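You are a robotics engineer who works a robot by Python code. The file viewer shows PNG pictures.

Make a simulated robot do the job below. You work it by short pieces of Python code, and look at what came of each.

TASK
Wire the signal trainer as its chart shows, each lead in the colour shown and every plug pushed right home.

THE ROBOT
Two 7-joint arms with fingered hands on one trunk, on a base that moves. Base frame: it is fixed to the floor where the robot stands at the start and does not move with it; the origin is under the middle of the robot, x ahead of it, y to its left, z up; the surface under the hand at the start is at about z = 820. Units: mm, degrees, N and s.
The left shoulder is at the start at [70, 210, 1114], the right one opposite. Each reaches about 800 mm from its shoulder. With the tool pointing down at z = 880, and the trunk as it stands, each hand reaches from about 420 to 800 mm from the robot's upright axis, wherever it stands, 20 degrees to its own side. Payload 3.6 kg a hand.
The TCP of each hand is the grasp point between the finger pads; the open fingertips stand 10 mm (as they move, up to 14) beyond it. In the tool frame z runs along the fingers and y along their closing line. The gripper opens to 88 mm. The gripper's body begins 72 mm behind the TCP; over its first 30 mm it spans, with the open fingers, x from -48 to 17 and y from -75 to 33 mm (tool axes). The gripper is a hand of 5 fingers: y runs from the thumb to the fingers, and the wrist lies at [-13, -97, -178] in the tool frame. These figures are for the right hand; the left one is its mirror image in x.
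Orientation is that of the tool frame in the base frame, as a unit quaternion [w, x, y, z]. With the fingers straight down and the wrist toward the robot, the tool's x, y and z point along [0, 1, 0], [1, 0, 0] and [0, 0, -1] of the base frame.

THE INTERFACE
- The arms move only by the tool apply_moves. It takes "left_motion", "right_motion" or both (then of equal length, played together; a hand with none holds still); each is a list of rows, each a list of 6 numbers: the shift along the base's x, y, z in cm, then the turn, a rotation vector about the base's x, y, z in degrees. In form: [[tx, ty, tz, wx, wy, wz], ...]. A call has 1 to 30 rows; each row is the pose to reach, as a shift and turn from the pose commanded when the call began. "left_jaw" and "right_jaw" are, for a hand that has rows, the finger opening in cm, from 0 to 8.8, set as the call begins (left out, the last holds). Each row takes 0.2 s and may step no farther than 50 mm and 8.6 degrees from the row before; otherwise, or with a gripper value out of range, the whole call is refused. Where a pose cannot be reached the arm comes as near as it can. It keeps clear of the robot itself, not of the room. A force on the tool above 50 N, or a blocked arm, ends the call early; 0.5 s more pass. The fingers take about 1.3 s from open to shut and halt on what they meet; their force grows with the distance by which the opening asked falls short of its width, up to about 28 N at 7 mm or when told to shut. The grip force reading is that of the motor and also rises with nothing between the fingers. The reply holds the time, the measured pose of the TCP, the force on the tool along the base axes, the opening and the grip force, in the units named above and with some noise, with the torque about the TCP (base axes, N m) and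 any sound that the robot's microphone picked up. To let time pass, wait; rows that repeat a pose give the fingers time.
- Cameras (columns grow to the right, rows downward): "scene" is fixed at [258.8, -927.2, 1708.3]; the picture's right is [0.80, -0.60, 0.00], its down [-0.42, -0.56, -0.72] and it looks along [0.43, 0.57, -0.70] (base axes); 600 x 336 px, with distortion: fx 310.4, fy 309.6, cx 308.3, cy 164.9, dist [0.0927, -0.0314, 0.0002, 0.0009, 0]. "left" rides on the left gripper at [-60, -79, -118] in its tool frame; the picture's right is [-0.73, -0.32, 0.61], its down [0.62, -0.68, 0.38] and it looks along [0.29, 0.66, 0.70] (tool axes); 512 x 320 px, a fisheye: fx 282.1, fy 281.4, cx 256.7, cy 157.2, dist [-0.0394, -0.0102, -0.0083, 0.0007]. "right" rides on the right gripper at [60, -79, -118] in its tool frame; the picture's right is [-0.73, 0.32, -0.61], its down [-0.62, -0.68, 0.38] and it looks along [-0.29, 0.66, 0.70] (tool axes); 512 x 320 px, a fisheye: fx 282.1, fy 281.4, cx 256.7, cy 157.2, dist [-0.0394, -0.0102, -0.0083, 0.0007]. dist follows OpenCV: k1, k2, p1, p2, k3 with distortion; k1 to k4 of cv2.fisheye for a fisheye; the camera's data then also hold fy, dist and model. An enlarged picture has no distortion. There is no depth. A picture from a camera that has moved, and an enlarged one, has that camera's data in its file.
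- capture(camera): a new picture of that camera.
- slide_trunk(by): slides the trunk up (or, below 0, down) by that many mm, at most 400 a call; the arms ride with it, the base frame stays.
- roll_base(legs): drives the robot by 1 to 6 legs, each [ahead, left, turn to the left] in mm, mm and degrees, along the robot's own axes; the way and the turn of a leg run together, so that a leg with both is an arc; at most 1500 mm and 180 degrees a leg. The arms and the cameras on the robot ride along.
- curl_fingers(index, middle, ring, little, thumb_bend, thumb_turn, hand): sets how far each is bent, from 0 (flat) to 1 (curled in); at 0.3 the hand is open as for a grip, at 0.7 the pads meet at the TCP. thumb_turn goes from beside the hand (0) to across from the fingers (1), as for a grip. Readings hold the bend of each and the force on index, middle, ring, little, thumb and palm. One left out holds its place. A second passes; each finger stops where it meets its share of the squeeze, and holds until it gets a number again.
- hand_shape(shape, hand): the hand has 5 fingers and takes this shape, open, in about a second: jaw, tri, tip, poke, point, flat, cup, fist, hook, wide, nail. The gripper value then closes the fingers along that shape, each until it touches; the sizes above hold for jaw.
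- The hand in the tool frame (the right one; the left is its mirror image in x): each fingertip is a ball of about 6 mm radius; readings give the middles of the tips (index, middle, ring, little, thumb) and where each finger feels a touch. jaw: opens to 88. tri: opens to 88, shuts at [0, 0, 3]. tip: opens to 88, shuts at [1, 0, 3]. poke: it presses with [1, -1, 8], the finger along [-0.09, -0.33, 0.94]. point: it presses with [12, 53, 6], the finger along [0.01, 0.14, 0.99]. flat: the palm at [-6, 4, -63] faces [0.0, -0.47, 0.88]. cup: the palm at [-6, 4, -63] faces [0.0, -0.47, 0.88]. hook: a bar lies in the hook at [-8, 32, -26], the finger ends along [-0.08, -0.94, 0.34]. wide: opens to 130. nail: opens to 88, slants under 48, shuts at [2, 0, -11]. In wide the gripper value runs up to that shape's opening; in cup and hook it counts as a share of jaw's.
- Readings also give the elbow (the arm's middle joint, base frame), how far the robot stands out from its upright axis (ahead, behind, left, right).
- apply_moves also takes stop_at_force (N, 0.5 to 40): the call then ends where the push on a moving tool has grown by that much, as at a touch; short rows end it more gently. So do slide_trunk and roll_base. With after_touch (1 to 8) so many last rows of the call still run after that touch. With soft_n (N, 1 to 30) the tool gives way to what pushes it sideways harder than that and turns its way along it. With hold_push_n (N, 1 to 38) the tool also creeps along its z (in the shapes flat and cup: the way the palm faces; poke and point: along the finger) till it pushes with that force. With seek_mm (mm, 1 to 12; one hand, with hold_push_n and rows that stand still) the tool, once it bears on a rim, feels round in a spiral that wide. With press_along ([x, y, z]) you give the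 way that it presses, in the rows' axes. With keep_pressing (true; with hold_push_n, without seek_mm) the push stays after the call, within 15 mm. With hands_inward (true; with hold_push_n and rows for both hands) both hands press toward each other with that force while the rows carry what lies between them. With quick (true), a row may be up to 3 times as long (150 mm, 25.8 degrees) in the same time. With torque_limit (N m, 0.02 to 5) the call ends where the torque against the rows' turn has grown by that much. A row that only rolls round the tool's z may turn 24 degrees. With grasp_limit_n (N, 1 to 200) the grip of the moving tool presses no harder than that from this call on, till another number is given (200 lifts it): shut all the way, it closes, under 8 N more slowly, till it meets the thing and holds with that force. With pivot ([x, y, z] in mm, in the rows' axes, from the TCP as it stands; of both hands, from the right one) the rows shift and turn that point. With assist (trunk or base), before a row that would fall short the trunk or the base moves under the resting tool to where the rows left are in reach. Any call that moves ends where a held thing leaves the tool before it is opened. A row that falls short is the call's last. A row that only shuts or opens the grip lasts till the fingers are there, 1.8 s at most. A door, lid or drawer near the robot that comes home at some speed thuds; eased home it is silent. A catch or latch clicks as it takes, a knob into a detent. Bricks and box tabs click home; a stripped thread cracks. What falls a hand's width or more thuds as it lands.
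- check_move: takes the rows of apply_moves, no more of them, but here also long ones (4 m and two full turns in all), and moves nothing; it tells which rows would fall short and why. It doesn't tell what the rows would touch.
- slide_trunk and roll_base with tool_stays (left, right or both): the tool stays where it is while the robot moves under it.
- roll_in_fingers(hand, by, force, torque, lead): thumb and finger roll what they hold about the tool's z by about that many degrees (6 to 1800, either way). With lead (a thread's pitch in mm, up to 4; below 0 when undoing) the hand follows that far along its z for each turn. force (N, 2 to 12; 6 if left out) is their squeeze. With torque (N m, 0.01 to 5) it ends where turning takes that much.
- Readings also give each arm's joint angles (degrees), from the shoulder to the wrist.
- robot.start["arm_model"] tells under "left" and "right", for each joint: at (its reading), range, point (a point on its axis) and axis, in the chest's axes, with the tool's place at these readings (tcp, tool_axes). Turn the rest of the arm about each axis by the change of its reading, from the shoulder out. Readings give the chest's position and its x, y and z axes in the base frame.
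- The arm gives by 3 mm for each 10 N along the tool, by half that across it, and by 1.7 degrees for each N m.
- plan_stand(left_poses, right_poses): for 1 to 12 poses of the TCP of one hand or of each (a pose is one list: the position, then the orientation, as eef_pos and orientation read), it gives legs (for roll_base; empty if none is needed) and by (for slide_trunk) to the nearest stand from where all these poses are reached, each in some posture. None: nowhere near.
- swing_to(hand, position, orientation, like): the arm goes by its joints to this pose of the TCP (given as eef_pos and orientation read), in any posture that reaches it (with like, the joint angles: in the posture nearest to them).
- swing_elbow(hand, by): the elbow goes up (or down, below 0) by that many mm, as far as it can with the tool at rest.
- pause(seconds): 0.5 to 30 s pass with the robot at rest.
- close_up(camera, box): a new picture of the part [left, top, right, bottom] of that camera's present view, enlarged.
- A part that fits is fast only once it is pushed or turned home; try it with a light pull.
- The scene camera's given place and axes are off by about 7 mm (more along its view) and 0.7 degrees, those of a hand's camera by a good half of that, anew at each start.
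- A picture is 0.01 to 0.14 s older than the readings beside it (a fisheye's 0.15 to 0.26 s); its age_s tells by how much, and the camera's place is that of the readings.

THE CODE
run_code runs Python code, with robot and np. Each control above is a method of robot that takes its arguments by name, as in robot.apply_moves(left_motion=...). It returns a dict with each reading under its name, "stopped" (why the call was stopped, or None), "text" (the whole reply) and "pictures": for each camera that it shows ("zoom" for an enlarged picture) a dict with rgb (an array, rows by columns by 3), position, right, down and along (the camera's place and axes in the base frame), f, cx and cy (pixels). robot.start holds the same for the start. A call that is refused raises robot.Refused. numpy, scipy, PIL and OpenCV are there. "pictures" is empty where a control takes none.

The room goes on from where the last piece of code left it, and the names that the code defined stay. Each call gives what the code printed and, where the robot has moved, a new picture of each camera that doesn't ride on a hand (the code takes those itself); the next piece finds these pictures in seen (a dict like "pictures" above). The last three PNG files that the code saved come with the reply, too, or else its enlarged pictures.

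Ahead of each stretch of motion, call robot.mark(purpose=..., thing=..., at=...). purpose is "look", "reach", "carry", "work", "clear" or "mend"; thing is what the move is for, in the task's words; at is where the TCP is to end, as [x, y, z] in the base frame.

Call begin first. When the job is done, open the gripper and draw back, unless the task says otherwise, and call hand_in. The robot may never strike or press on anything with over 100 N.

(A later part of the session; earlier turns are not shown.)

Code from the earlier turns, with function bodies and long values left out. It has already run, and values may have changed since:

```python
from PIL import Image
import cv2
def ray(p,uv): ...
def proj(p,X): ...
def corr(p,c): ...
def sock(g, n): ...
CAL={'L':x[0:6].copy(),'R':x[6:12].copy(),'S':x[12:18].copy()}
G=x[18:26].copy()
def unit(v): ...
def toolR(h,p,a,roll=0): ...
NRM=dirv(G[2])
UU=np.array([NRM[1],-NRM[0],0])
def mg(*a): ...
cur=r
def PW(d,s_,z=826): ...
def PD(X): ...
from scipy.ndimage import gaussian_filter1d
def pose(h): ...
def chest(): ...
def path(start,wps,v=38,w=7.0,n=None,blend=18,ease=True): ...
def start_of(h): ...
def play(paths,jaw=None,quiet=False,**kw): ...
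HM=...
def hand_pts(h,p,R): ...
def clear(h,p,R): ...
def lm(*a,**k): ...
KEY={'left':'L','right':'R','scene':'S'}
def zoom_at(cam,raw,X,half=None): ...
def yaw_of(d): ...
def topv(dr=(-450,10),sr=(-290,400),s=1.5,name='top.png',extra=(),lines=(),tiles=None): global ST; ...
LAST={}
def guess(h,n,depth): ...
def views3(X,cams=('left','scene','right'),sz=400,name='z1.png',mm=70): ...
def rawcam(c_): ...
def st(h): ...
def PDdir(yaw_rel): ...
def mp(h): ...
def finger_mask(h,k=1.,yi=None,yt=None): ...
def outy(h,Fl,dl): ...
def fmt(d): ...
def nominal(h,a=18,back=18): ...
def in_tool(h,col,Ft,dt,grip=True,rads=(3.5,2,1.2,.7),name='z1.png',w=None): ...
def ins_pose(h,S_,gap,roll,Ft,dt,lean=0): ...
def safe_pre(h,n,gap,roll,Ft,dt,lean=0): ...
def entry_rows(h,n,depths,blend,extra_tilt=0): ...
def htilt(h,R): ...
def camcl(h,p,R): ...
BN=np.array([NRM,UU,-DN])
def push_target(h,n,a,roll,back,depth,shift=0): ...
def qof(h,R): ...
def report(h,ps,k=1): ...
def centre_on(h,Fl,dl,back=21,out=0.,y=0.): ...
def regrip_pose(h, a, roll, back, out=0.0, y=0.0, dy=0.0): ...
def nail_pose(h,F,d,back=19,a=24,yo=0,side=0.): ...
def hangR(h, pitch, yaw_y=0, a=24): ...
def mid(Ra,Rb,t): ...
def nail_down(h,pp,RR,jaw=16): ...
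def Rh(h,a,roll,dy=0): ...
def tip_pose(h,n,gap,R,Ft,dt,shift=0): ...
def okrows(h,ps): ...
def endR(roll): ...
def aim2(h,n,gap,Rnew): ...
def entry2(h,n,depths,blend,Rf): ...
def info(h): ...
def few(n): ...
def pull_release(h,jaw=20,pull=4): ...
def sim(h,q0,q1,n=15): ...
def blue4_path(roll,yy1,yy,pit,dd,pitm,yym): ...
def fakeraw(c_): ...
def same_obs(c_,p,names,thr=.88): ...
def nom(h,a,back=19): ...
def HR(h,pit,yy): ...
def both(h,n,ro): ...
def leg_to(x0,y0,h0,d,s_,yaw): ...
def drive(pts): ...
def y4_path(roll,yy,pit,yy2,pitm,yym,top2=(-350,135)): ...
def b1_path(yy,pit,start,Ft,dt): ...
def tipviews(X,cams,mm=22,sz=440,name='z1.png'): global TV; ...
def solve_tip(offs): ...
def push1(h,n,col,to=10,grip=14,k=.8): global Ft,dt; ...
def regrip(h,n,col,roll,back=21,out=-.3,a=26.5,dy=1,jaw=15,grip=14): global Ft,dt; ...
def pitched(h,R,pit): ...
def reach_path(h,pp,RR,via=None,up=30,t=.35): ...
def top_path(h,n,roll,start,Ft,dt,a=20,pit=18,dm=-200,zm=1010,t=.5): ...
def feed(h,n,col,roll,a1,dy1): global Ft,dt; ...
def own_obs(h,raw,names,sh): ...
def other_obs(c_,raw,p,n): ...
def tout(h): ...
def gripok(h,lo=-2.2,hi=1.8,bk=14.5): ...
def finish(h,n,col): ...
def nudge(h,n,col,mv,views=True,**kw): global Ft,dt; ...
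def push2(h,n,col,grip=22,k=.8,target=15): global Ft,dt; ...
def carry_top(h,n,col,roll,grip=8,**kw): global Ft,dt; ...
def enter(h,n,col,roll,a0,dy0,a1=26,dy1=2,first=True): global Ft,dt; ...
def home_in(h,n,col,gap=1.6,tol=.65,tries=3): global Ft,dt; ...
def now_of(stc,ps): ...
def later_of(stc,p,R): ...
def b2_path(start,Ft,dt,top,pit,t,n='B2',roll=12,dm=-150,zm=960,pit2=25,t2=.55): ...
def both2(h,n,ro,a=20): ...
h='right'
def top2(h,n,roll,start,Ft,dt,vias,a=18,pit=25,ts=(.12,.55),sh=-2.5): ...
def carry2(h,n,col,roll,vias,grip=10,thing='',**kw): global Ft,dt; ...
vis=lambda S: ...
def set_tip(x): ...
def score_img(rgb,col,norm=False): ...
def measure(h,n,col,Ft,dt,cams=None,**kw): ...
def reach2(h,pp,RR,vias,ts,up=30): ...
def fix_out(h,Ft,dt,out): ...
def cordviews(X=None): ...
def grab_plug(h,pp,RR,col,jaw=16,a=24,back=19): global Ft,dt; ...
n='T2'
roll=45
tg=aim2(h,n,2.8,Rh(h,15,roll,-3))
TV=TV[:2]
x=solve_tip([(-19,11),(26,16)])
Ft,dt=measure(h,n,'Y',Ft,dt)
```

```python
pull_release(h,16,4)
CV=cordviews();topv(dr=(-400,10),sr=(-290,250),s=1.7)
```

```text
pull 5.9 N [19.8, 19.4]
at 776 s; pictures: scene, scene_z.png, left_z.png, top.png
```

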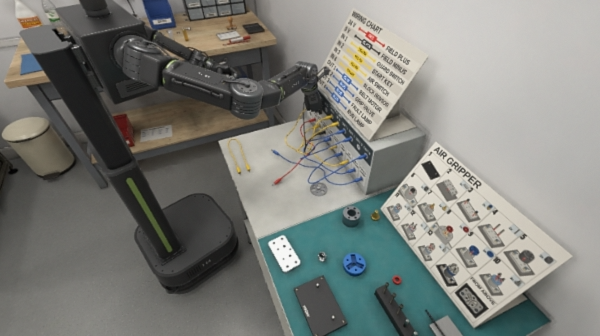

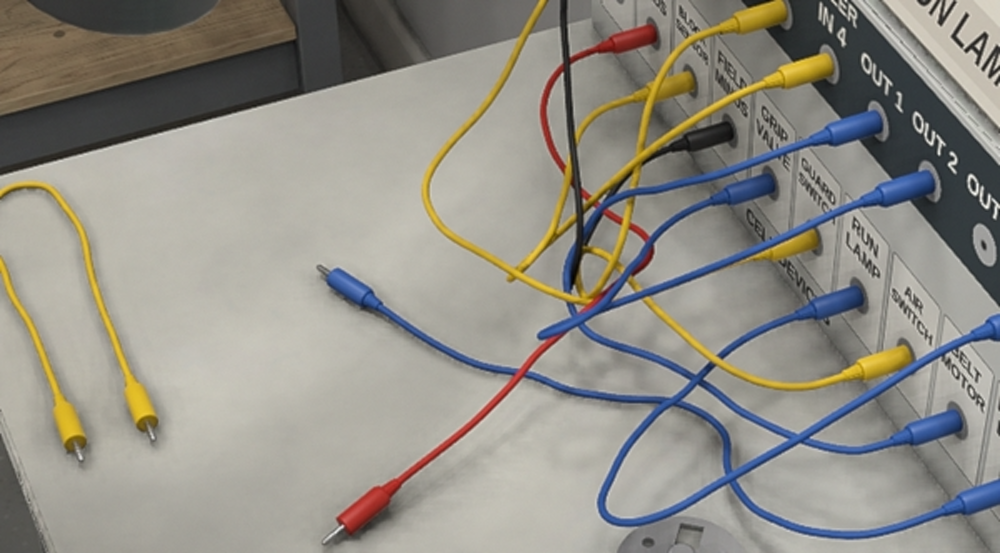

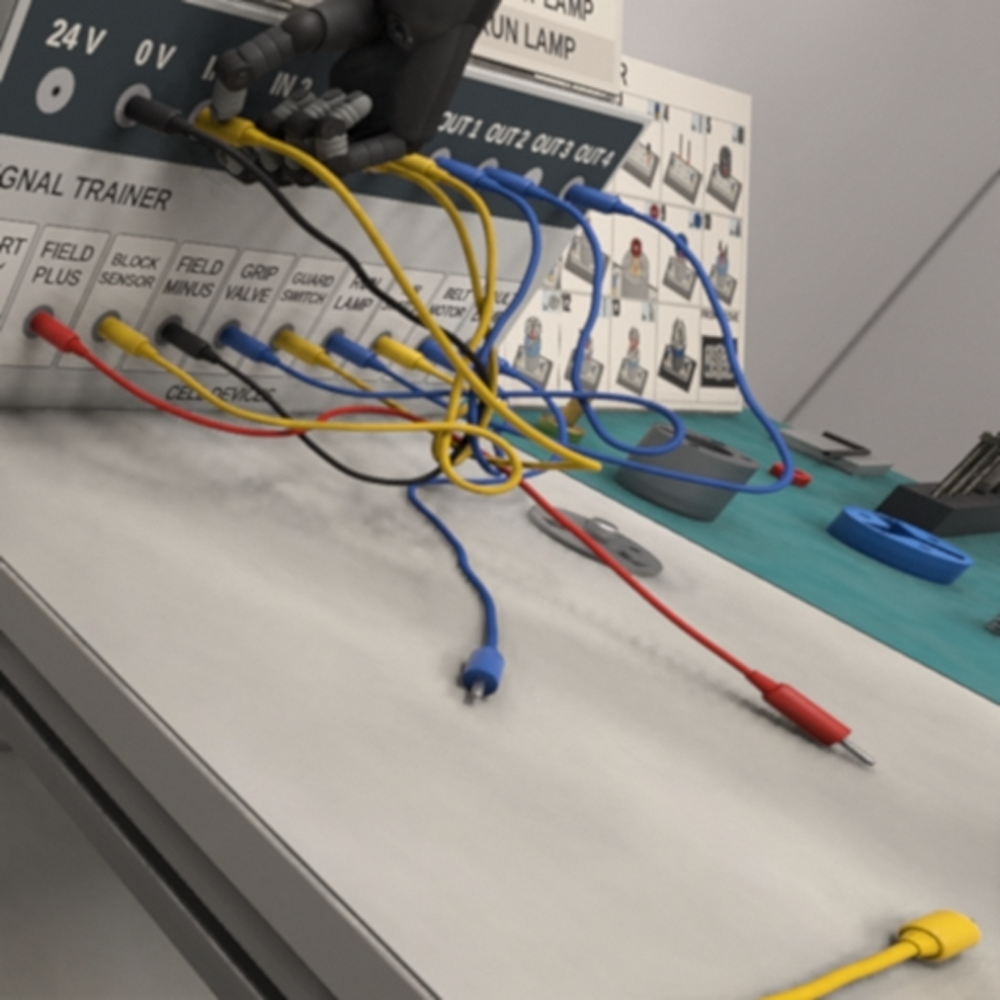

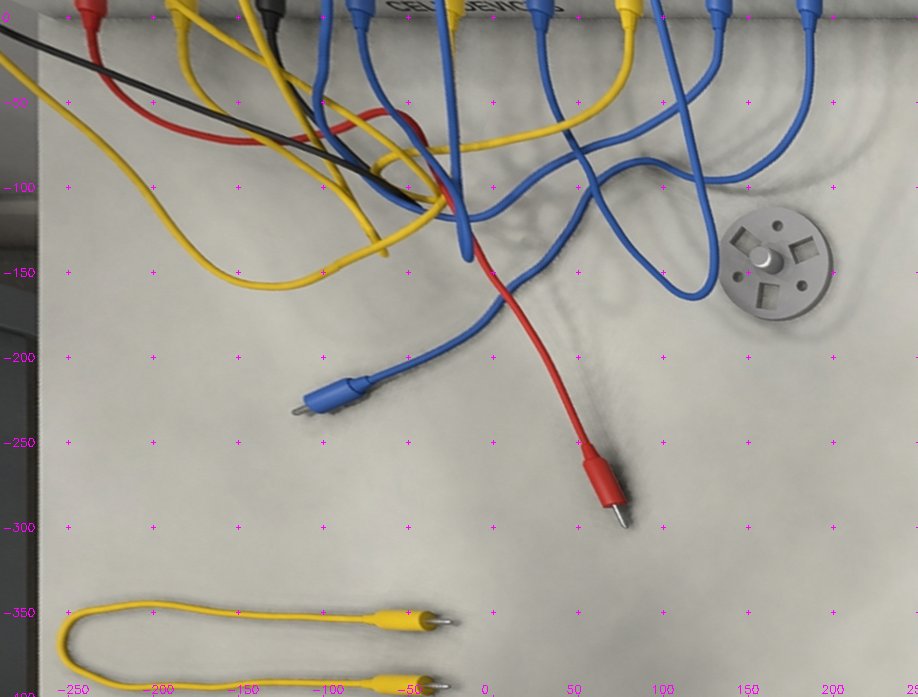

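```python
def dens(P,step=2):
    P=np.array(P,float);t=np.r_[0,np.cumsum(np.linalg.norm(np.diff(P,axis=0),axis=1))];tt=np.arange(0,t[-1],step);return np.array([np.interp(tt,t,P[:,k]) for k in range(P.shape[1])]).T
def curve3(A,B,CV,step=14):
    (pa,ka),(pb,kb)=CV;A=dens(A,step);B=dens(B,2)
    ra=np.array([ray(pa,a/ka) for a in A]).reshape(-1,3);rb=np.array([ray(pb,b/kb) for b in B]).reshape(-1,3);w=np.array(pb['position'])-np.array(pa['position'])
    cr=np.cross(ra[:,None],rb[None]);nn=np.linalg.norm(cr,axis=2);dist=abs(cr@w)/nn;ta=(np.cross(w,rb)[None]*cr).sum(2)/nn**2
    X=np.array(pa['position'])+ta[...,None]*ra[:,None];V=dist[0]**2+np.arange(len(B))*.5;Bk=[]
    for i in range(1,len(A)):
        C=V[None]+.02*((X[i][:,None]-X[i-1][None])**2).sum(2)+np.where(np.arange(len(B))[:,None]<np.arange(len(B))[None],1e6,0);k=C.argmin(1);Bk.append(k);V=C.min(1)+dist[i]**2
    j=int((V+(len(B)-np.arange(len(B)))*.5).argmin());idx=[j]
    for k in Bk[::-1]: idx.append(k[idx[-1]])
    return np.array([PD(X[i,j]) for i,j in enumerate(idx[::-1])])
C3={}
C3['red']=curve3([(600,47),(575,55),(552,78),(543,110),(550,145),(575,180),(603,208),(635,228),(650,248),(640,268),(615,288),(595,303),(560,335),(525,370),(490,410),(450,443),(400,485)],
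 [(80,350),(110,378),(150,405),(200,424),(260,433),(300,428),(325,414),(365,409),(410,415),(450,432),(490,455),(525,483),(580,535),(640,590),(700,640),(755,680)],CV)
C3['B2']=curve3([(635,96),(605,103),(582,130),(570,175),(558,222),(540,255),(512,278),(530,262),(560,228),(610,185),(680,135),(740,92),(775,78)],
 [(152,356),(190,392),(230,413),(300,426),(400,428),(470,428),(505,445),(520,470),(505,487),(470,488),(445,468),(445,430),(460,380),(482,330),(492,260),(487,215),(465,185),(435,168)],CV)
C3['T2']=curve3([(545,0),(520,45),(490,100),(445,145),(427,185),(440,225),(480,255),(530,283),(580,300),(620,288),(680,272),(750,258)],
 [(325,175),(355,220),(400,290),(450,355),(500,412),(550,445),(598,466),(560,465),(520,468),(470,448),(400,412),(330,362)],CV)
for k,v in C3.items(): print(k,round(np.linalg.norm(np.diff(v,axis=0),axis=1).sum()));print(v[::2].round().astype(int).tolist())
```

```text
Traceback (most recent call last):
  File "code329", line 15, in <module>
    C3['red']=curve3([(600,47),(575,55),(552,78),(543,110),(550,145),(575,180),(603,208),(635,228),(650,248),(640,268),(615,288),(595,303),(560,335),(525,370),(490,410),(450,443),(400,485)],
              ~~~~~~^^^^^^^^^^^^^^^^^^^^^^^^^^^^^^^^^^^^^^^^^^^^^^^^^^^^^^^^^^^^^^^^^^^^^^^^^^^^^^^^^^^^^^^^^^^^^^^^^^^^^^^^^^^^^^^^^^^^^^^^^^^^^^^^^^^^^^^^^^^^^^^^^^^^^^^^^^^^^^^^^^^^^^^^^^
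  File "code329", line 8, in curve3
    X=np.array(pa['position'])+ta[...,None]*ra[:,None];V=dist[0]**2+np.arange(len(B))*.5;Bk=[]
                                                         ~~~~~~~~~~^~~~~~~~~~~~~~~~~~~~~
ValueError: operands could not be broadcast together with shapes (796,) (398,)
at 776 s; pictures: none, as the robot has not moved
```

```python
print(ray(CV[0][0],np.array([10.,10.])))
def curve3(A,B,CV,step=14):
    (pa,ka),(pb,kb)=CV;A=dens(A,step);B=dens(B,2)
    ra=np.array([unit(ray(pa,a/ka)[1]) for a in A]);rb=np.array([unit(ray(pb,b/kb)[1]) for b in B]);w=np.array(pb['position'])-np.array(pa['position'])
    cr=np.cross(ra[:,None],rb[None]);nn=np.linalg.norm(cr,axis=2);dist=abs(cr@w)/nn;ta=(np.cross(w,rb)[None]*cr).sum(2)/nn**2
    X=np.array(pa['position'])+ta[...,None]*ra[:,None];V=dist[0]**2+np.arange(len(B))*.5;Bk=[]
    for i in range(1,len(A)):
        C=V[None]+.02*((X[i][:,None]-X[i-1][None])**2).sum(2)+np.where(np.arange(len(B))[:,None]<np.arange(len(B))[None],1e6,0);k=C.argmin(1);Bk.append(k);V=C.min(1)+dist[i]**2
    j=int((V+(len(B)-np.arange(len(B)))*.5).argmin());idx=[j]
    for k in Bk[::-1]: idx.append(k[idx[-1]])
    return np.array([PD(X[i,j]) for i,j in enumerate(idx[::-1])])
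C3={}
C3['red']=curve3([(600,47),(575,55),(552,78),(543,110),(550,145),(575,180),(603,208),(635,228),(650,248),(640,268),(615,288),(595,303),(560,335),(525,370),(490,410),(450,443),(400,485)],
 [(80,350),(110,378),(150,405),(200,424),(260,433),(300,428),(325,414),(365,409),(410,415),(450,432),(490,455),(525,483),(580,535),(640,590),(700,640),(755,680)],CV)
C3['B2']=curve3([(635,96),(605,103),(582,130),(570,175),(558,222),(540,255),(512,278),(530,262),(560,228),(610,185),(680,135),(740,92),(775,78)],
 [(152,356),(190,392),(230,413),(300,426),(400,428),(470,428),(505,445),(520,470),(505,487),(470,488),(445,468),(445,430),(460,380),(482,330),(492,260),(487,215),(465,185),(435,168)],CV)
C3['T2']=curve3([(545,0),(520,45),(490,100),(445,145),(427,185),(440,225),(480,255),(530,283),(580,300),(620,288),(680,272),(750,258)],
 [(325,175),(355,220),(400,290),(450,355),(500,412),(550,445),(598,466),(560,465),(520,468),(470,448),(400,412),(330,362)],CV)
for k,v in C3.items(): print(k,round(np.linalg.norm(np.diff(v,axis=0),axis=1).sum()));print(v[::2].round().astype(int).tolist())
```

```text
(array([ 255.24, -926.95, 1713.33]), array([ 0.27,  0.78, -0.57]))
red 401
[[-33, -176, 874], [-50, -176, 872], [-66, -168, 869], [-79, -152, 865], [-87, -131, 863], [-90, -109, 862], [-90, -86, 863], [-87, -66, 862], [-81, -51, 860], [-79, -26, 867], [-85, -2, 872], [-102, 13, 875], [-117, 19, 874], [-132, 25, 872], [-146, 29, 868], [-159, 34, 863], [-172, 38, 858], [-185, 43, 852], [-197, 48, 847], [-211, 51, 843], [-224, 55, 839], [-238, 59, 835], [-251, 63, 832]]
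B2 399
[[-34, -126, 874], [-50, -128, 873], [-65, -122, 868], [-79, -107, 866], [-93, -83, 869], [-110, -55, 877], [-128, -25, 888], [-143, -9, 889], [-156, -7, 882], [-146, -24, 868], [-134, -26, 876], [-125, -23, 890], [-116, -15, 906], [-108, -5, 923], [-100, 3, 937], [-90, 10, 950], [-81, 16, 962], [-71, 21, 972], [-60, 24, 981], [-48, 24, 987], [-34, 25, 990]]
T2 323
[[-95, -113, 967], [-105, -107, 958], [-116, -101, 949], [-127, -94, 941], [-137, -87, 933], [-150, -83, 926], [-163, -80, 919], [-175, -70, 915], [-186, -57, 911], [-188, -40, 907], [-185, -25, 903], [-177, -14, 898], [-168, -5, 892], [-157, 1, 883], [-146, 8, 878], [-134, 17, 874], [-119, 17, 873], [-103, 16, 872], [-88, 17, 872], [-73, 18, 872], [-58, 21, 873], [-43, 24, 874]]
at 776 s; pictures: none, as the robot has not moved
```

```python
print(HM)
C3['K']=curve3([(563,0),(568,70),(574,140),(579,210),(579,262)],[(290,208),(340,255),(385,298),(440,332),(478,360),(485,400)],CV)
print(C3['K'].round().astype(int).tolist())
C3['Kup']=np.vstack([[[-34,-175,990],[-50,-172,987]],C3['K']]);C3['T2up']=np.vstack([[[-34,-125,990],[-55,-124,988],[-76,-120,980]],C3['T2']])
DONE=['B1','B2','B3','B4','B5','B6','B7','B8','B9','T1','T2','T4','T5','T6','T7','T9']
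def plug_pts(names): return np.array([[x,PD(sock(G,k))[1],sock(G,k)[2]] for k in names for x in (-3,-10,-17,-24,-31)])
def clear2(h,p,R,cords=('B2','Kup','T2up'),skip=()):
    X=np.array([PD(a) for a in hand_pts(h,p,R)]);r=HM[:,3]
    f=lambda P,rr:float((np.linalg.norm(X[:,None]-P[None],axis=2)-r[:,None]-rr).min())
    return [*clear(h,p,R),round(f(plug_pts([k for k in DONE if k not in skip]),6))]+[round(f(dens(C3[k],5),2)) for k in cords]
```

```text
[[   0.   18.    4.    6.]
 [   0.  -18.    3.    7.]
 [   4.   27.  -12.    7.]
 [   8.   30.  -35.    8.]
 [  10.   25.  -62.   10.]
 [   0.  -25.  -20.    8.]
 [   3.  -32.  -60.   14.]
 [  -8.   10.  -20.    7.]
 [  -9.   29.  -22.    7.]
 [ -22.    6.  -27.    7.]
 [ -23.   24.  -27.    7.]
 [ -32.    4.  -34.    7.]
 [ -34.   20.  -35.    7.]
 [ -38.   20.  -62.   10.]
 [ -34.  -10.  -80.   14.]
 [ -13.  -45. -108.   38.]
 [  58.  -86. -126.   11.]
 [  52.  -81. -134.   10.]
 [  60.  -80. -120.    7.]
 [ -13.  -97. -178.   68.]]
[[-82, -118, 959], [-85, -111, 956], [-87, -103, 952], [-90, -96, 949], [-92, -89, 946], [-95, -82, 942], [-98, -74, 939], [-101, -65, 937], [-104, -57, 934], [-107, -49, 932], [-110, -41, 929], [-113, -33, 927], [-115, -26, 924], [-118, -19, 921], [-120, -13, 916], [-121, -9, 911], [-123, -5, 905], [-125, 0, 901], [-128, 6, 896]]
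at 776 s; pictures: none, as the robot has not moved
```

```python
Cr=dens(C3['red'],1);Tr=np.gradient(gaussian_filter1d(Cr,6,axis=0),axis=0)
def ringpose(hh,i,dyaw,a,roll,zc=-19,yc=-3):
    t=Tr[i];yaw=np.degrees(np.arctan2(-t[1],t[0]))   # yaw of the way along the cord, away from B1
    if hh=='right': yaw+=180
    R=toolR(hh,PDdir(yaw+dyaw),a,roll);sg=1 if hh=='right' else -1
    return PW(*Cr[i])-R@np.array([2.*sg,yc,zc]),R
for hh in ('right','left'):
    out=[]
    for i in (30,38,46,54,62):
        for dyaw in (-30,-15,0,15,30):
            for a in (-10,5,20,35):
                for roll in (-40,-25,-10,5):
                    p,R=ringpose(hh,i,dyaw,a,roll);c=clear2(hh,p,R)
                    out.append((min(c[0],c[1],c[2],c[3]+4,c[4]+8,c[5]+8),i,dyaw,a,roll,c))
    out.sort(key=lambda a:-a[0]);k=0
    for o in out[:150]:
        p,R=ringpose(hh,*o[1:5]);m=mg(hh,p,R,chest(),20)
        if m>12: print(hh,o,m,lm(hh,p,R));k+=1
        if k>11: break
```

```text
right (16, 38, 0, 20, -40, [26, 37, 16, 12, 46, 43]) 25 25
right (16, 54, 30, -10, -40, [25, 41, 16, 12, 28, 31]) 39 41
right (15, 30, 0, 20, -40, [28, 35, 15, 14, 47, 51]) 16 17
right (15, 46, 15, 5, -40, [25, 38, 15, 12, 35, 36]) 33 33
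right (14, 38, 0, 5, -40, [27, 40, 15, 10, 45, 44]) 17 17
right (14, 38, 15, -10, -40, [27, 37, 14, 11, 38, 43]) 17 19
right (14, 46, 15, -10, -40, [26, 40, 15, 10, 35, 37]) 24 25
right (14, 54, 15, 5, -40, [25, 42, 18, 10, 31, 32]) 36 40
right (13, 30, -15, 35, -40, [15, 37, 13, 12, 49, 59]) 14 14
right (13, 30, 0, 35, -40, [15, 31, 13, 10, 47, 52]) 25 25
right (13, 38, -15, 35, -40, [13, 38, 15, 11, 47, 50]) 22 22
right (13, 38, 15, -10, -25, [32, 35, 13, 11, 30, 40]) 18 18
at 776 s; pictures: none, as the robot has not moved
```

```python
pr,Rr=ringpose(h,44,12,8,-36);print(PD(pr),Cr[44],clear2(h,pr,Rr),yaw_of(Rr[:,0])-G[2])
pre_r=(pr-Rr[:,2]*42,Rr)
p0,R0=start_of(h);q0=qof(h,R0)
ps=path((p0,R0),[(p0-q0*30-NRM*12,R0),(PW(-125,-135,1015),mid(R0,Rr,.2)),(PW(-165,-205,965),mid(R0,Rr,.7)),(pr-Rr[:,2]*75,Rr),pre_r],w=8,blend=20)
print(len(ps),okrows(h,ps+[(pr,Rr)]));
for p in ps[::2]+[ps[-1],(pr-Rr[:,2]*20,Rr)]: print(PD(p[0]).round(),clear2(h,*p,skip=('T2',)))
def ringat(X,yaw,a,roll):
    R=toolR(h,PDdir(yaw),a,roll);return PW(*X)-R@np.array([2.,5,-22]),R
W=[ringat((-112,-205,870),85,8,-18),ringat((-135,-275,868),100,8,0),ringat((-165,-325,868),110,8,5),ringat((-250,-315,866),130,8,5),ringat((-325,-235,862),150,8,5)]
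pull=path((pr,Rr),W,v=22,w=6,blend=20);print(len(pull),okrows(h,(ps[1::3]+[pre_r,(pr,Rr)]+pull[1::2])[-30:]))
for p in pull[::2]: print(PD(p[0]).round(),clear2(h,*p),lm(h,*p))
```

```text
[ -59.31 -155.93  852.87] [ -71.73 -161.64  866.55] [27, 38, 14, 10, 35, 37] 67.25195609877763
17 row 10, 11, 12, 13, 14, 15, 16, 17, 18 (row 10: joint 6, 7 at its end (1 is at the shoulder); short by 14.0 mm
[ -21. -123.  993.] [156, 13, 26, 80, 33, 13]
[ -80. -124. 1010.] [177, 70, 53, 101, 28, 9]
[-128. -142. 1010.] [183, 114, 91, 128, 49, 37]
[-141. -163.  995.] [175, 121, 93, 131, 56, 46]
[-153. -183.  980.] [167, 133, 97, 133, 68, 62]
[-161. -200.  965.] [150, 139, 103, 135, 80, 79]
[-136. -187.  941.] [120, 114, 81, 102, 54, 54]
[-105. -169.  913.] [87, 83, 62, 61, 30, 25]
[ -84. -162.  887.] [60, 62, 34, 31, 30, 17]
[ -84. -162.  887.] [60, 62, 34, 31, 30, 17]
[ -71. -159.  869.] [43, 50, 22, 17, 28, 23]
22 row 4, 5, 6, 7, 8 (row 4: joint 6, 7 at its end (1 is at the shoulder); short by 25.0 mm and 14.0 degrees
[ -65. -162.  852.] [27, 43, 13, 13, 37, 38] 35
[ -86. -182.  850.] [29, 60, 23, 30, 46, 45] 36
[-106. -204.  848.] [31, 77, 45, 49, 59, 59] 34
[-122. -235.  847.] [34, 90, 66, 78, 79, 83] 28
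[-139. -270.  846.] [33, 102, 86, 108, 105, 110] 30
[-160. -304.  846.] [31, 116, 118, 147, 131, 130] 30
[-193. -319.  846.] [30, 143, 151, 177, 150, 147] 32
[-235. -314.  845.] [28, 179, 180, 199, 169, 153] 35
[-270. -294.  844.] [27, 211, 201, 210, 179, 148] 31
[-299. -263.  842.] [26, 238, 216, 205, 184, 140] 26
[-324. -235.  841.] [24, 262, 232, 197, 191, 136] 24
at 776 s; pictures: scene
```

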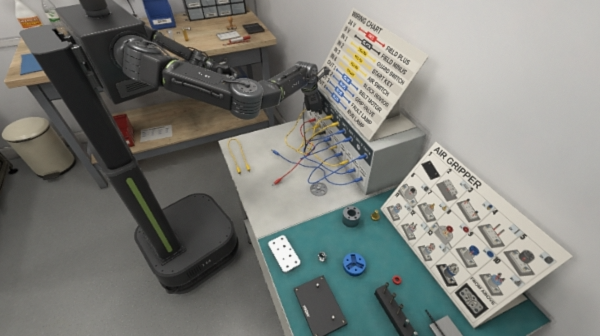

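```python
best_=None
for yw,aa,ro,X1,X2 in ((85,24,0,(-140,-135,1010),(-200,-180,950)),(80,24,-5,(-140,-135,1010),(-185,-195,950)),(95,24,0,(-150,-135,1005),(-210,-170,940)),(70,30,0,(-150,-135,1005),(-190,-190,940))):
    Rm_=toolR(h,PDdir(yw),aa,ro)
    ps=path((p0,R0),[(p0-q0*30-NRM*12,R0),(PW(*X1),mid(R0,Rm_,.3)),(PW(*X2),Rm_),(pr-Rr[:,2]*75,Rr),pre_r],w=8,blend=20)
    t_=okrows(h,(ps+[(pr,Rr)])[-30:]);t2=okrows(h,(ps[1::2]+[pre_r,(pr,Rr)]+pull[1::2])[-30:]);print(yw,len(ps),t_,'|',t2,np.min([clear2(h,*p,skip=('T2',)) for p in ps],0))
    if t_=='ok' and t2=='ok' and best_ is None: best_=ps
```

```text
85 21 ok | ok [60 13 27 31 24  6]
80 20 ok | ok [60 13 27 31 24  6]
95 23 ok | ok [60 13 27 31 22  5]
70 20 ok | ok [60 13 27 31 22  5]
at 776 s; pictures: scene
```

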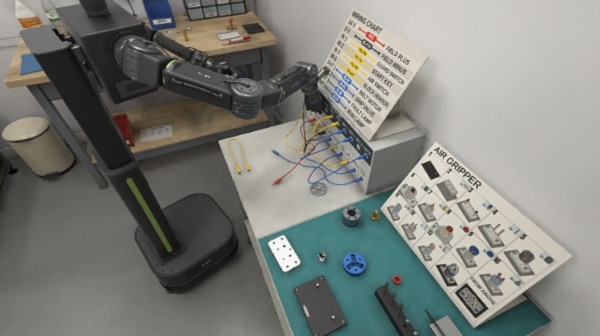

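```python
Rm_=toolR(h,PDdir(80),24,-5)
ps=path((p0,R0),[(p0-q0*30-NRM*12,R0),(PW(-140,-135,1010),mid(R0,Rm_,.3)),(PW(-185,-195,950),Rm_),(pr-Rr[:,2]*75,Rr),pre_r],w=8,blend=20)
robot.mark(purpose='mend',thing='red lead caught in the other loops',at=[float(v) for v in pr])
r=play({h:ps[:3]},quiet=True) if False else play({h:ps+[ps[-1]]},jaw={h:20})
def show_cord(cams=('right','left'),P=None,mm=130,sz=520,X=None):
    ims=[]
    for c_ in cams:
        raw=rawcam(c_);X_=PW(*Cr[44]) if X is None else X;dist=np.linalg.norm(X_-raw['position']);need=mm*raw['f']/dist/84
        p=zoom_at(c_,raw,X_,None if c_=='scene' else float(np.clip(need*1.1,1,3.5)));q=corr(p,CAL[KEY[c_]]);k=sz/(mm*q['f']/((X_-q['position'])@q['along']));c0=proj(q,X_)[0]
        A=np.array([[k,0,sz/2-k*c0[0]],[0,k,sz/2-k*c0[1]]]);im=cv2.warpAffine(p['rgb'],A,(sz,sz),flags=cv2.INTER_CUBIC)
        for Y in (P if P is not None else []):
            u=(proj(q,Y)[0]-c0)*k+sz/2;cv2.circle(im,(int(u[0]),int(u[1])),2,(0,255,0),-1)
        ims.append(im)
    Image.fromarray(np.hstack(ims)).save('z1.png')
show_cord(P=[PW(*a) for a in Cr[4:100:10]])
views3(sock(G,'T2')-NRM*10,cams=('scene','left'),sz=500,name='z2.png',mm=130)
```

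```text
t 781.9 stopped=None
 right pos [858.8, -14.1, 886.0] F [0.6, -0.6, -0.2] M [-0.03, 0.01, 0.01] w 19.1 grip 0.1 q [18.2, 41.0, -49.0, 96.0, -34.6, -74.8, 104.4]
 >right joints allow a turn about the tool's z of: [70.0, -120.0]
at 782 s; pictures: scene, z1.png, z2.png
```

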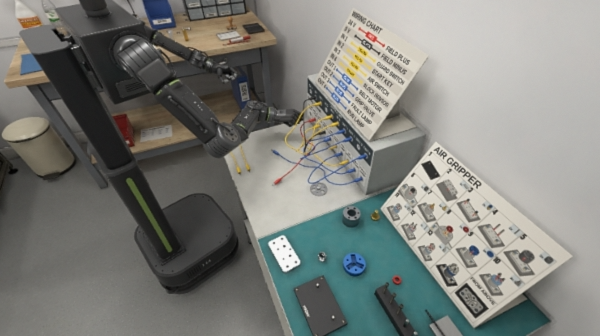

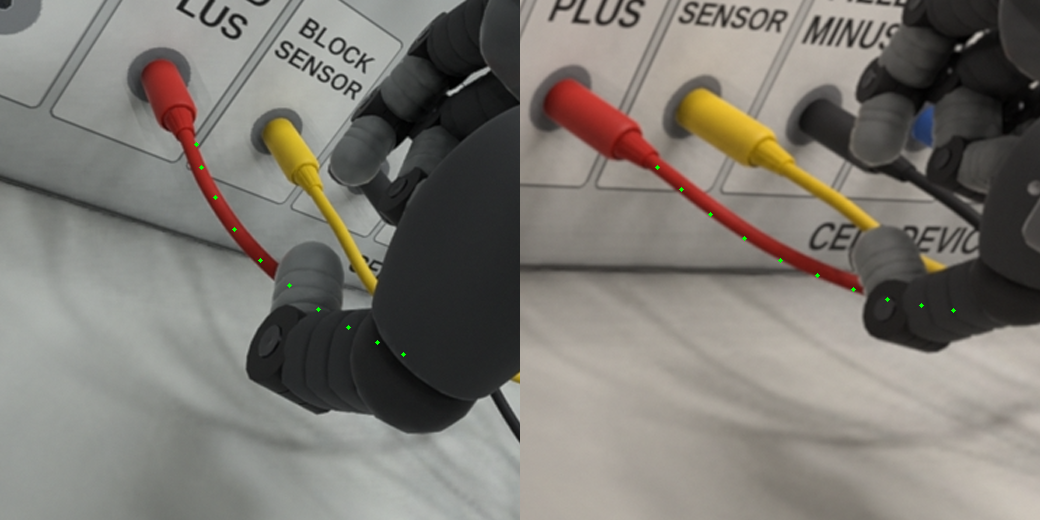

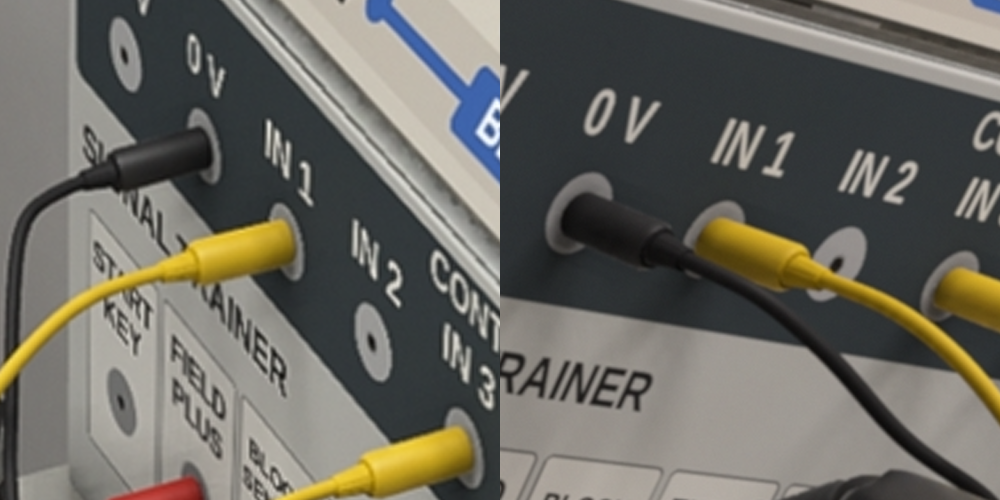

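```python
pr,Rr=ringpose(h,44,12,8,-36,zc=-22,yc=-6);pr=pr+NRM*2.5;print(clear2(h,pr,Rr))
r=play({h:path(start_of(h),[(pr,Rr)],v=14)+[(pr,Rr)]},stop_at_force=3);st(h)
show_cord(mm=90)
```

```text
[26, 32, 12, 6, 35, 40]
t 784.3 stopped=None
 right pos [886.8, -29.7, 852.2] F [0.6, -1.1, 0.2] M [-0.01, -0.01, 0.01] w 19.1 grip 0.0 q [19.5, 35.9, -46.5, 82.7, -38.3, -65.7, 107.2]
 >right joints allow a turn about the tool's z of: [270.0, -330.0]
t 784.3 F(n,q,y) [0.8 0.7 1.1] ff [0.0, 0.0] grip 0.0 [[1.9, 16.2, -10.2], [1.5, -16.3, -12.7]] [] []
at 784 s; pictures: scene, z1.png
```

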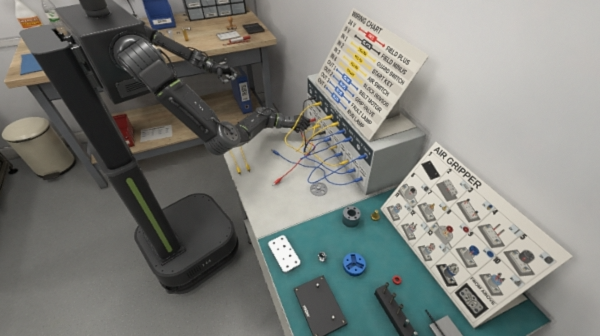

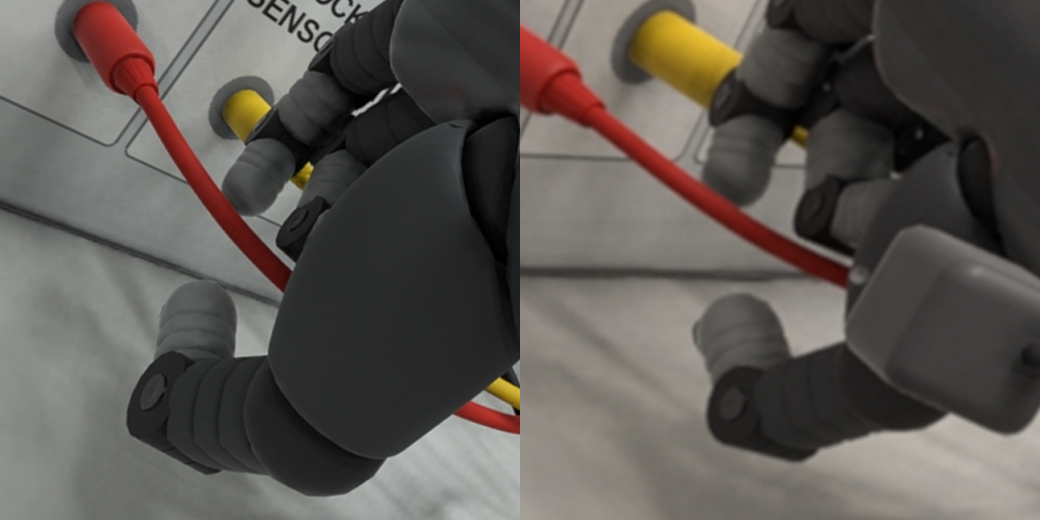

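```python
pt,Rt=pose(h);print([(Rt.T@(PW(*Cr[i])-pt)).round(0).tolist() for i in (30,37,44,51,58,70,82)])
p0,R0=start_of(h);r=play({h:[(p0,R0)]*3},jaw={h:0},grasp_limit_n=10,quiet=True);st(h);print(cur['right_width'])
show_cord(mm=90)
```

```text
[[16.0, -3.0, -21.0], [10.0, -6.0, -23.0], [4.0, -8.0, -23.0], [-3.0, -10.0, -24.0], [-10.0, -10.0, -25.0], [-22.0, -11.0, -25.0], [-34.0, -9.0, -26.0]]
t 786.3 F(n,q,y) [ 0.  -0.1 -0. ] ff [0.0, 0.1] grip 9.8 [[4.1, 2.0, -10.7], [2.1, -5.6, -12.0]] [] [] 
0.0
at 786 s; pictures: scene, z1.png
```

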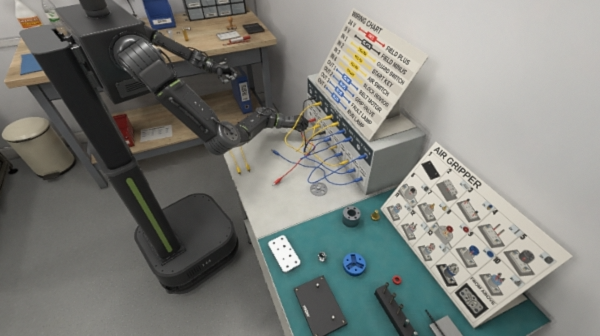

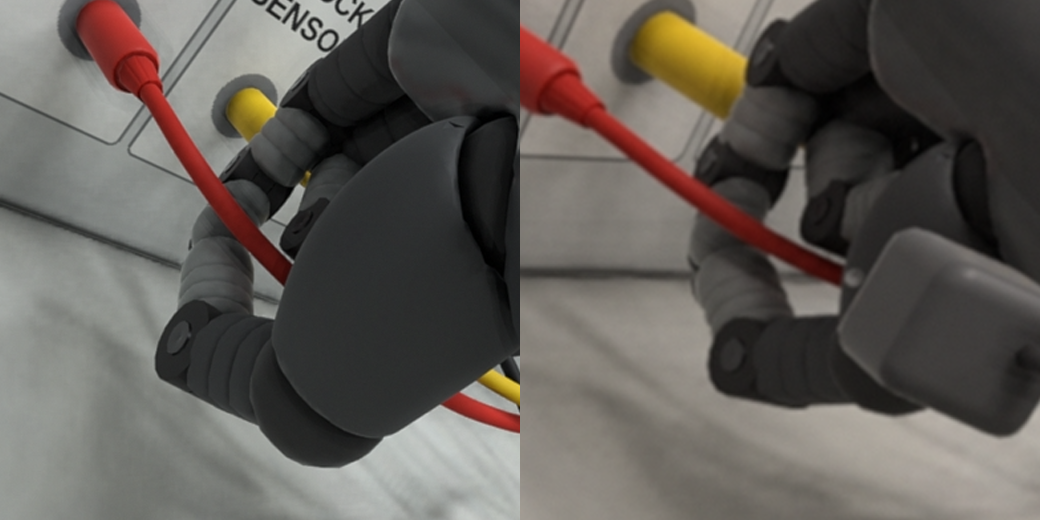

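```python
W=[ringat((-108,-195,872),80,8,-20),ringat((-128,-240,870),92,8,-5),ringat((-135,-280,870),100,8,3)]
pull=path(start_of(h),W,v=14,w=6,blend=15);print(len(pull),okrows(h,pull))
robot.mark(purpose='mend',thing='draw the red lead back out of the other loops',at=[float(v) for v in W[-1][0]])
r=play({h:pull},stop_at_force=4);st(h);print(PD(pose(h)[0]),BN@np.array(cur['right_contact_force']))
show_cord(cams=('right','left'),mm=200,X=pose(h)[0]+NRM*25+UU*40+[0,0,20]);topv(dr=(-400,10),sr=(-330,250),s=1.6)
```

```text
13 ok
resync right 110.3 36.9
t 789.2 stopped=stopped in row 5 (right hand): the force on the tool changed by as much as was asked; the commanded pose now lies on the row's line, as far along as the tool got
 right pos [857.9, 7.6, 850.6] F [0.2, -0.6, -0.5] M [0.03, 0.02, 0.0] w 0.0 grip 9.4 q [17.1, 42.7, -46.6, 94.6, -22.1, -59.0, 96.1]
 >right joints allow a turn about the tool's z of: [70.0, -340.0]
 >stopped in row 5 (right hand): the force on the tool changed by as much as was asked; the commanded pose now lies on the row's line, as far along as the tool got
t 789.2 F(n,q,y) [0.3 0.7 0.2] ff [0.0, 0.0] grip 9.4 [[4.1, 2.0, -10.7], [2.1, -5.6, -12.0]] [] [] stopped in row 5 (right hand): the force on the tool changed by as much as was asked; the commanded pose now lies on the row's line, as far along as the tool got
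[ -88.98 -182.91  850.6 ] [ 0.31  0.55 -0.5 ]
at 789 s; pictures: scene, z1.png, top.png
```

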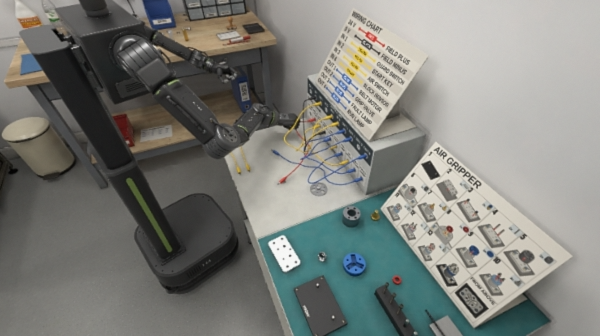

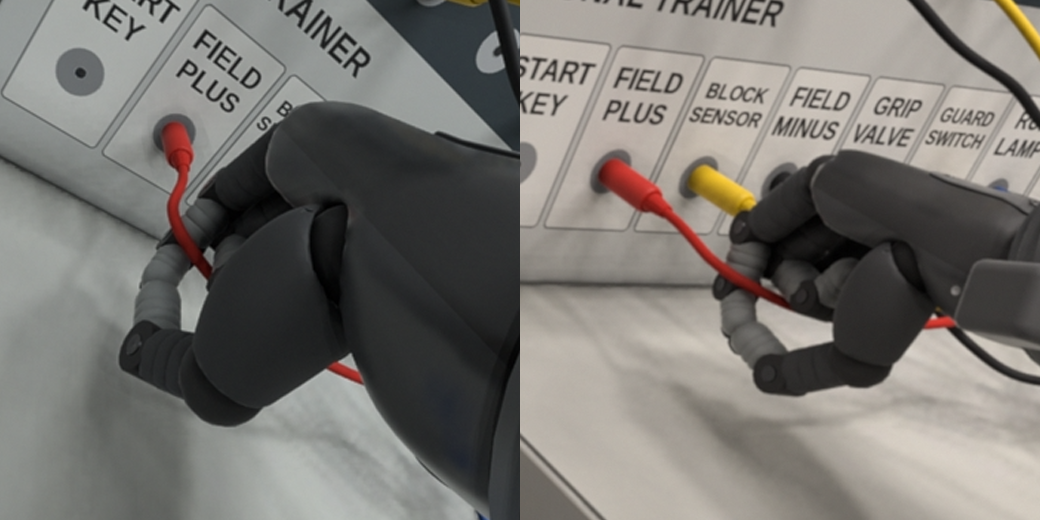

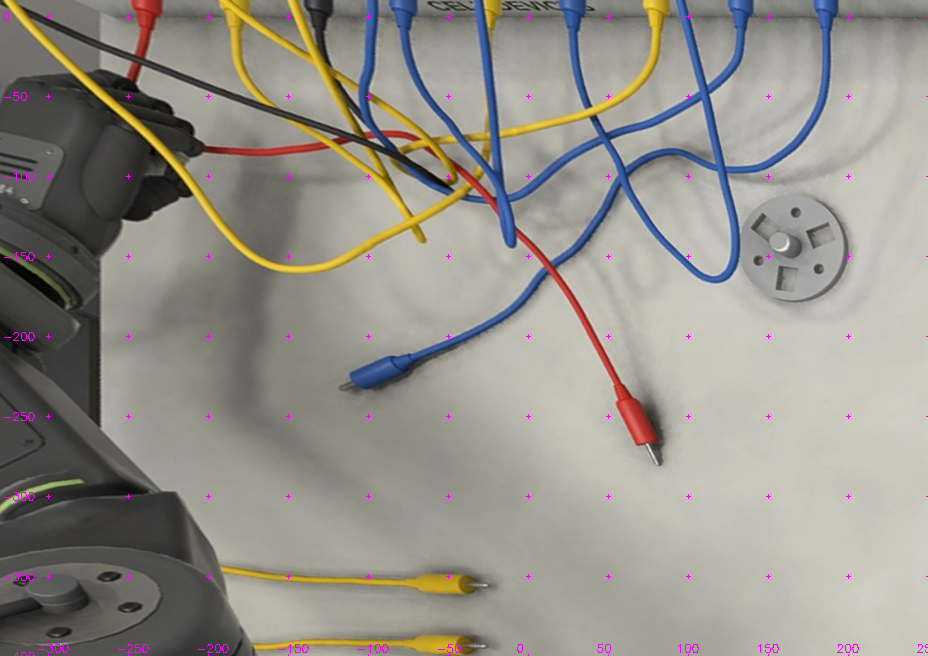

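```python
pt,Rt=pose(h);print('ring now',PD(pt+Rt@np.array([2,5,-22.])),yaw_of(Rt[:,0])-G[2])
for X in ((-135,-130,866),(-145,-122,866),(-125,-118,864)):
    out=[]
    for yw in (55,70,85):
        for a in (-20,-10,0):
            for ro in (-35,-20):
                p,R=ringat(X,yw,a,ro);c=clear2(h,p,R);out.append((min(c[0]-8,c[3]+4,c[5]),yw,a,ro,c))
    out.sort(key=lambda a:-a[0])
    for o in out[:6]: print(X,round(np.hypot(X[0]+35,X[1]+175)),o,lm(h,*ringat(X,*o[1:4])))
```

```text
ring now [ -93.67 -183.09  872.76] 78.36273459917209
(-135, -130, 866) 110 (18, 55, -20, -20, [27, 105, 68, 27, 56, 18]) 3
(-135, -130, 866) 110 (14, 70, -20, -20, [27, 105, 69, 27, 50, 14]) 17
(-135, -130, 866) 110 (12, 55, -20, -35, [20, 109, 73, 28, 64, 28]) 11
(-135, -130, 866) 110 (12, 55, -10, -35, [20, 108, 72, 27, 63, 20]) 19
(-135, -130, 866) 110 (12, 55, -10, -20, [27, 106, 70, 27, 54, 12]) 10
(-135, -130, 866) 110 (12, 55, 0, -35, [20, 107, 71, 28, 62, 15]) 22
(-145, -122, 866) 122 (12, 55, -20, -35, [20, 119, 83, 32, 64, 22]) 11
(-145, -122, 866) 122 (12, 55, -20, -20, [27, 115, 78, 31, 57, 12]) 3
(-145, -122, 866) 122 (12, 55, -10, -35, [20, 118, 83, 32, 64, 16]) 19
(-145, -122, 866) 122 (12, 70, -20, -35, [20, 116, 80, 32, 65, 15]) 21
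(-145, -122, 866) 122 (11, 55, 0, -35, [20, 117, 82, 32, 63, 11]) 22
(-145, -122, 866) 122 (8, 85, -20, -35, [20, 114, 78, 32, 61, 8]) 33
(-125, -118, 864) 107 (10, 55, -20, -35, [18, 99, 63, 13, 54, 16]) 13
(-125, -118, 864) 107 (10, 55, -10, -35, [18, 98, 64, 12, 52, 10]) 20
(-125, -118, 864) 107 (10, 70, -20, -35, [18, 96, 61, 13, 51, 10]) 23
(-125, -118, 864) 107 (8, 55, -20, -20, [25, 95, 59, 13, 44, 8]) 6
(-125, -118, 864) 107 (7, 55, 0, -35, [18, 97, 63, 13, 51, 7]) 25
(-125, -118, 864) 107 (7, 55, 0, -20, [24, 97, 63, 13, 43, 7]) 21
at 789 s; pictures: none, as the robot has not moved
```

```python
W=[ringat((-115,-150,868),68,-5,-28),ringat((-156,-117,868),62,-14,-33)]
sl=path(start_of(h),W,v=14,w=6,blend=12);print(len(sl),okrows(h,sl),clear2(h,*sl[-1]))
r=play({h:sl},stop_at_force=4);print(PD(pose(h)[0]),BN@np.array(cur['right_contact_force']))
show_cord(cams=('right','left'),mm=220,X=pose(h)[0]+NRM*35-UU*10+[0,0,20]);topv(dr=(-400,10),sr=(-330,250),s=1.6)
```

```text
9 ok [23, 128, 93, 38, 66, 13]
t 793.8 stopped=None
 right pos [780.4, -55.0, 847.4] F [3.1, 0.4, 0.0] M [0.0, 0.06, 0.01] w 0.0 grip 10.0 q [0.1, 24.7, -25.2, 96.4, -49.1, -80.5, 79.1]
 >right joints allow a turn about the tool's z of: [40.0, -240.0]
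[-153.23 -106.77  847.4 ] [ 2.97 -0.98  0.  ]
at 794 s; pictures: scene, z1.png, top.png
```

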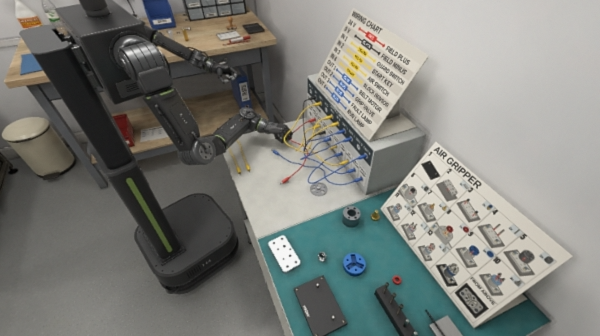

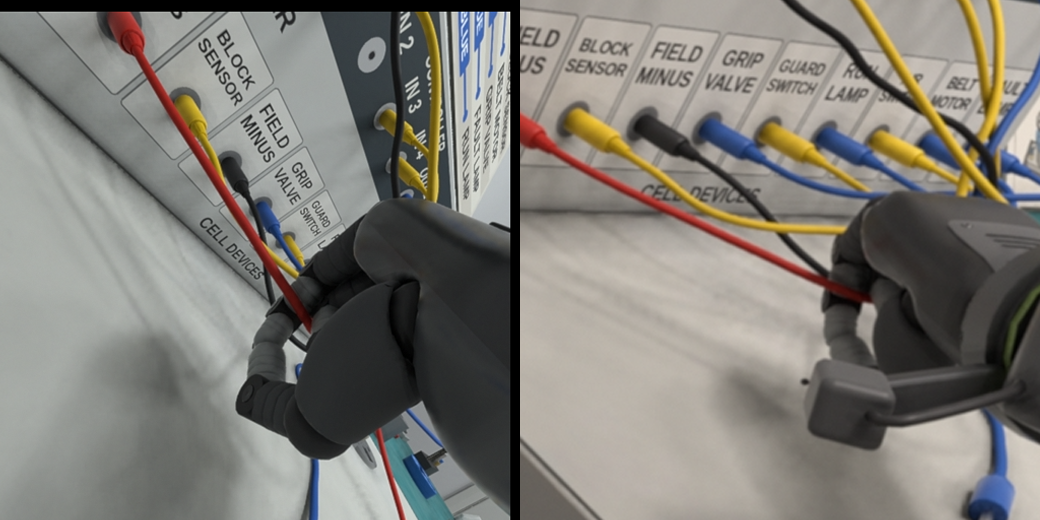

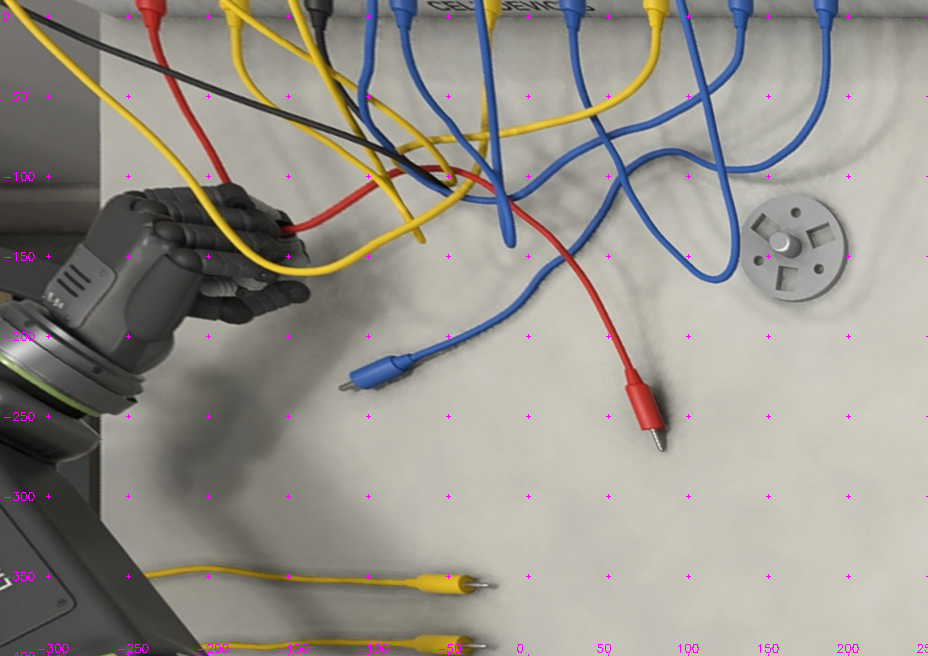

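```python
W=[ringat((-158,-172,868),72,-6,-25),ringat((-132,-240,868),82,0,-14),ringat((-85,-273,868),85,0,-12)]
sl=path(start_of(h),W,v=14,w=6,blend=14);print(len(sl),okrows(h,sl),np.min([clear2(h,*p) for p in sl],0))
r=play({h:sl},stop_at_force=5);print(PD(pose(h)[0]),BN@np.array(cur['right_contact_force']))
show_cord(cams=('right','left'),mm=260,X=pose(h)[0]+NRM*15+UU*70+[0,0,20]);topv(dr=(-400,10),sr=(-330,250),s=1.6)
```

```text
16 ok [23 55 64 42 70 17]
t 802.3 stopped=None
 right pos [877.8, 91.1, 846.1] F [0.2, -2.9, 0.0] M [0.08, 0.0, -0.13] w 0.0 grip 10.4 q [14.9, 14.3, -21.0, 87.9, -16.4, -60.8, 48.9]
 >right joints allow a turn about the tool's z of: [50.0, -150.0]
[ -85.25 -268.67  846.1 ] [0.75 2.81 0.  ]
at 802 s; pictures: scene, z1.png, top.png
```

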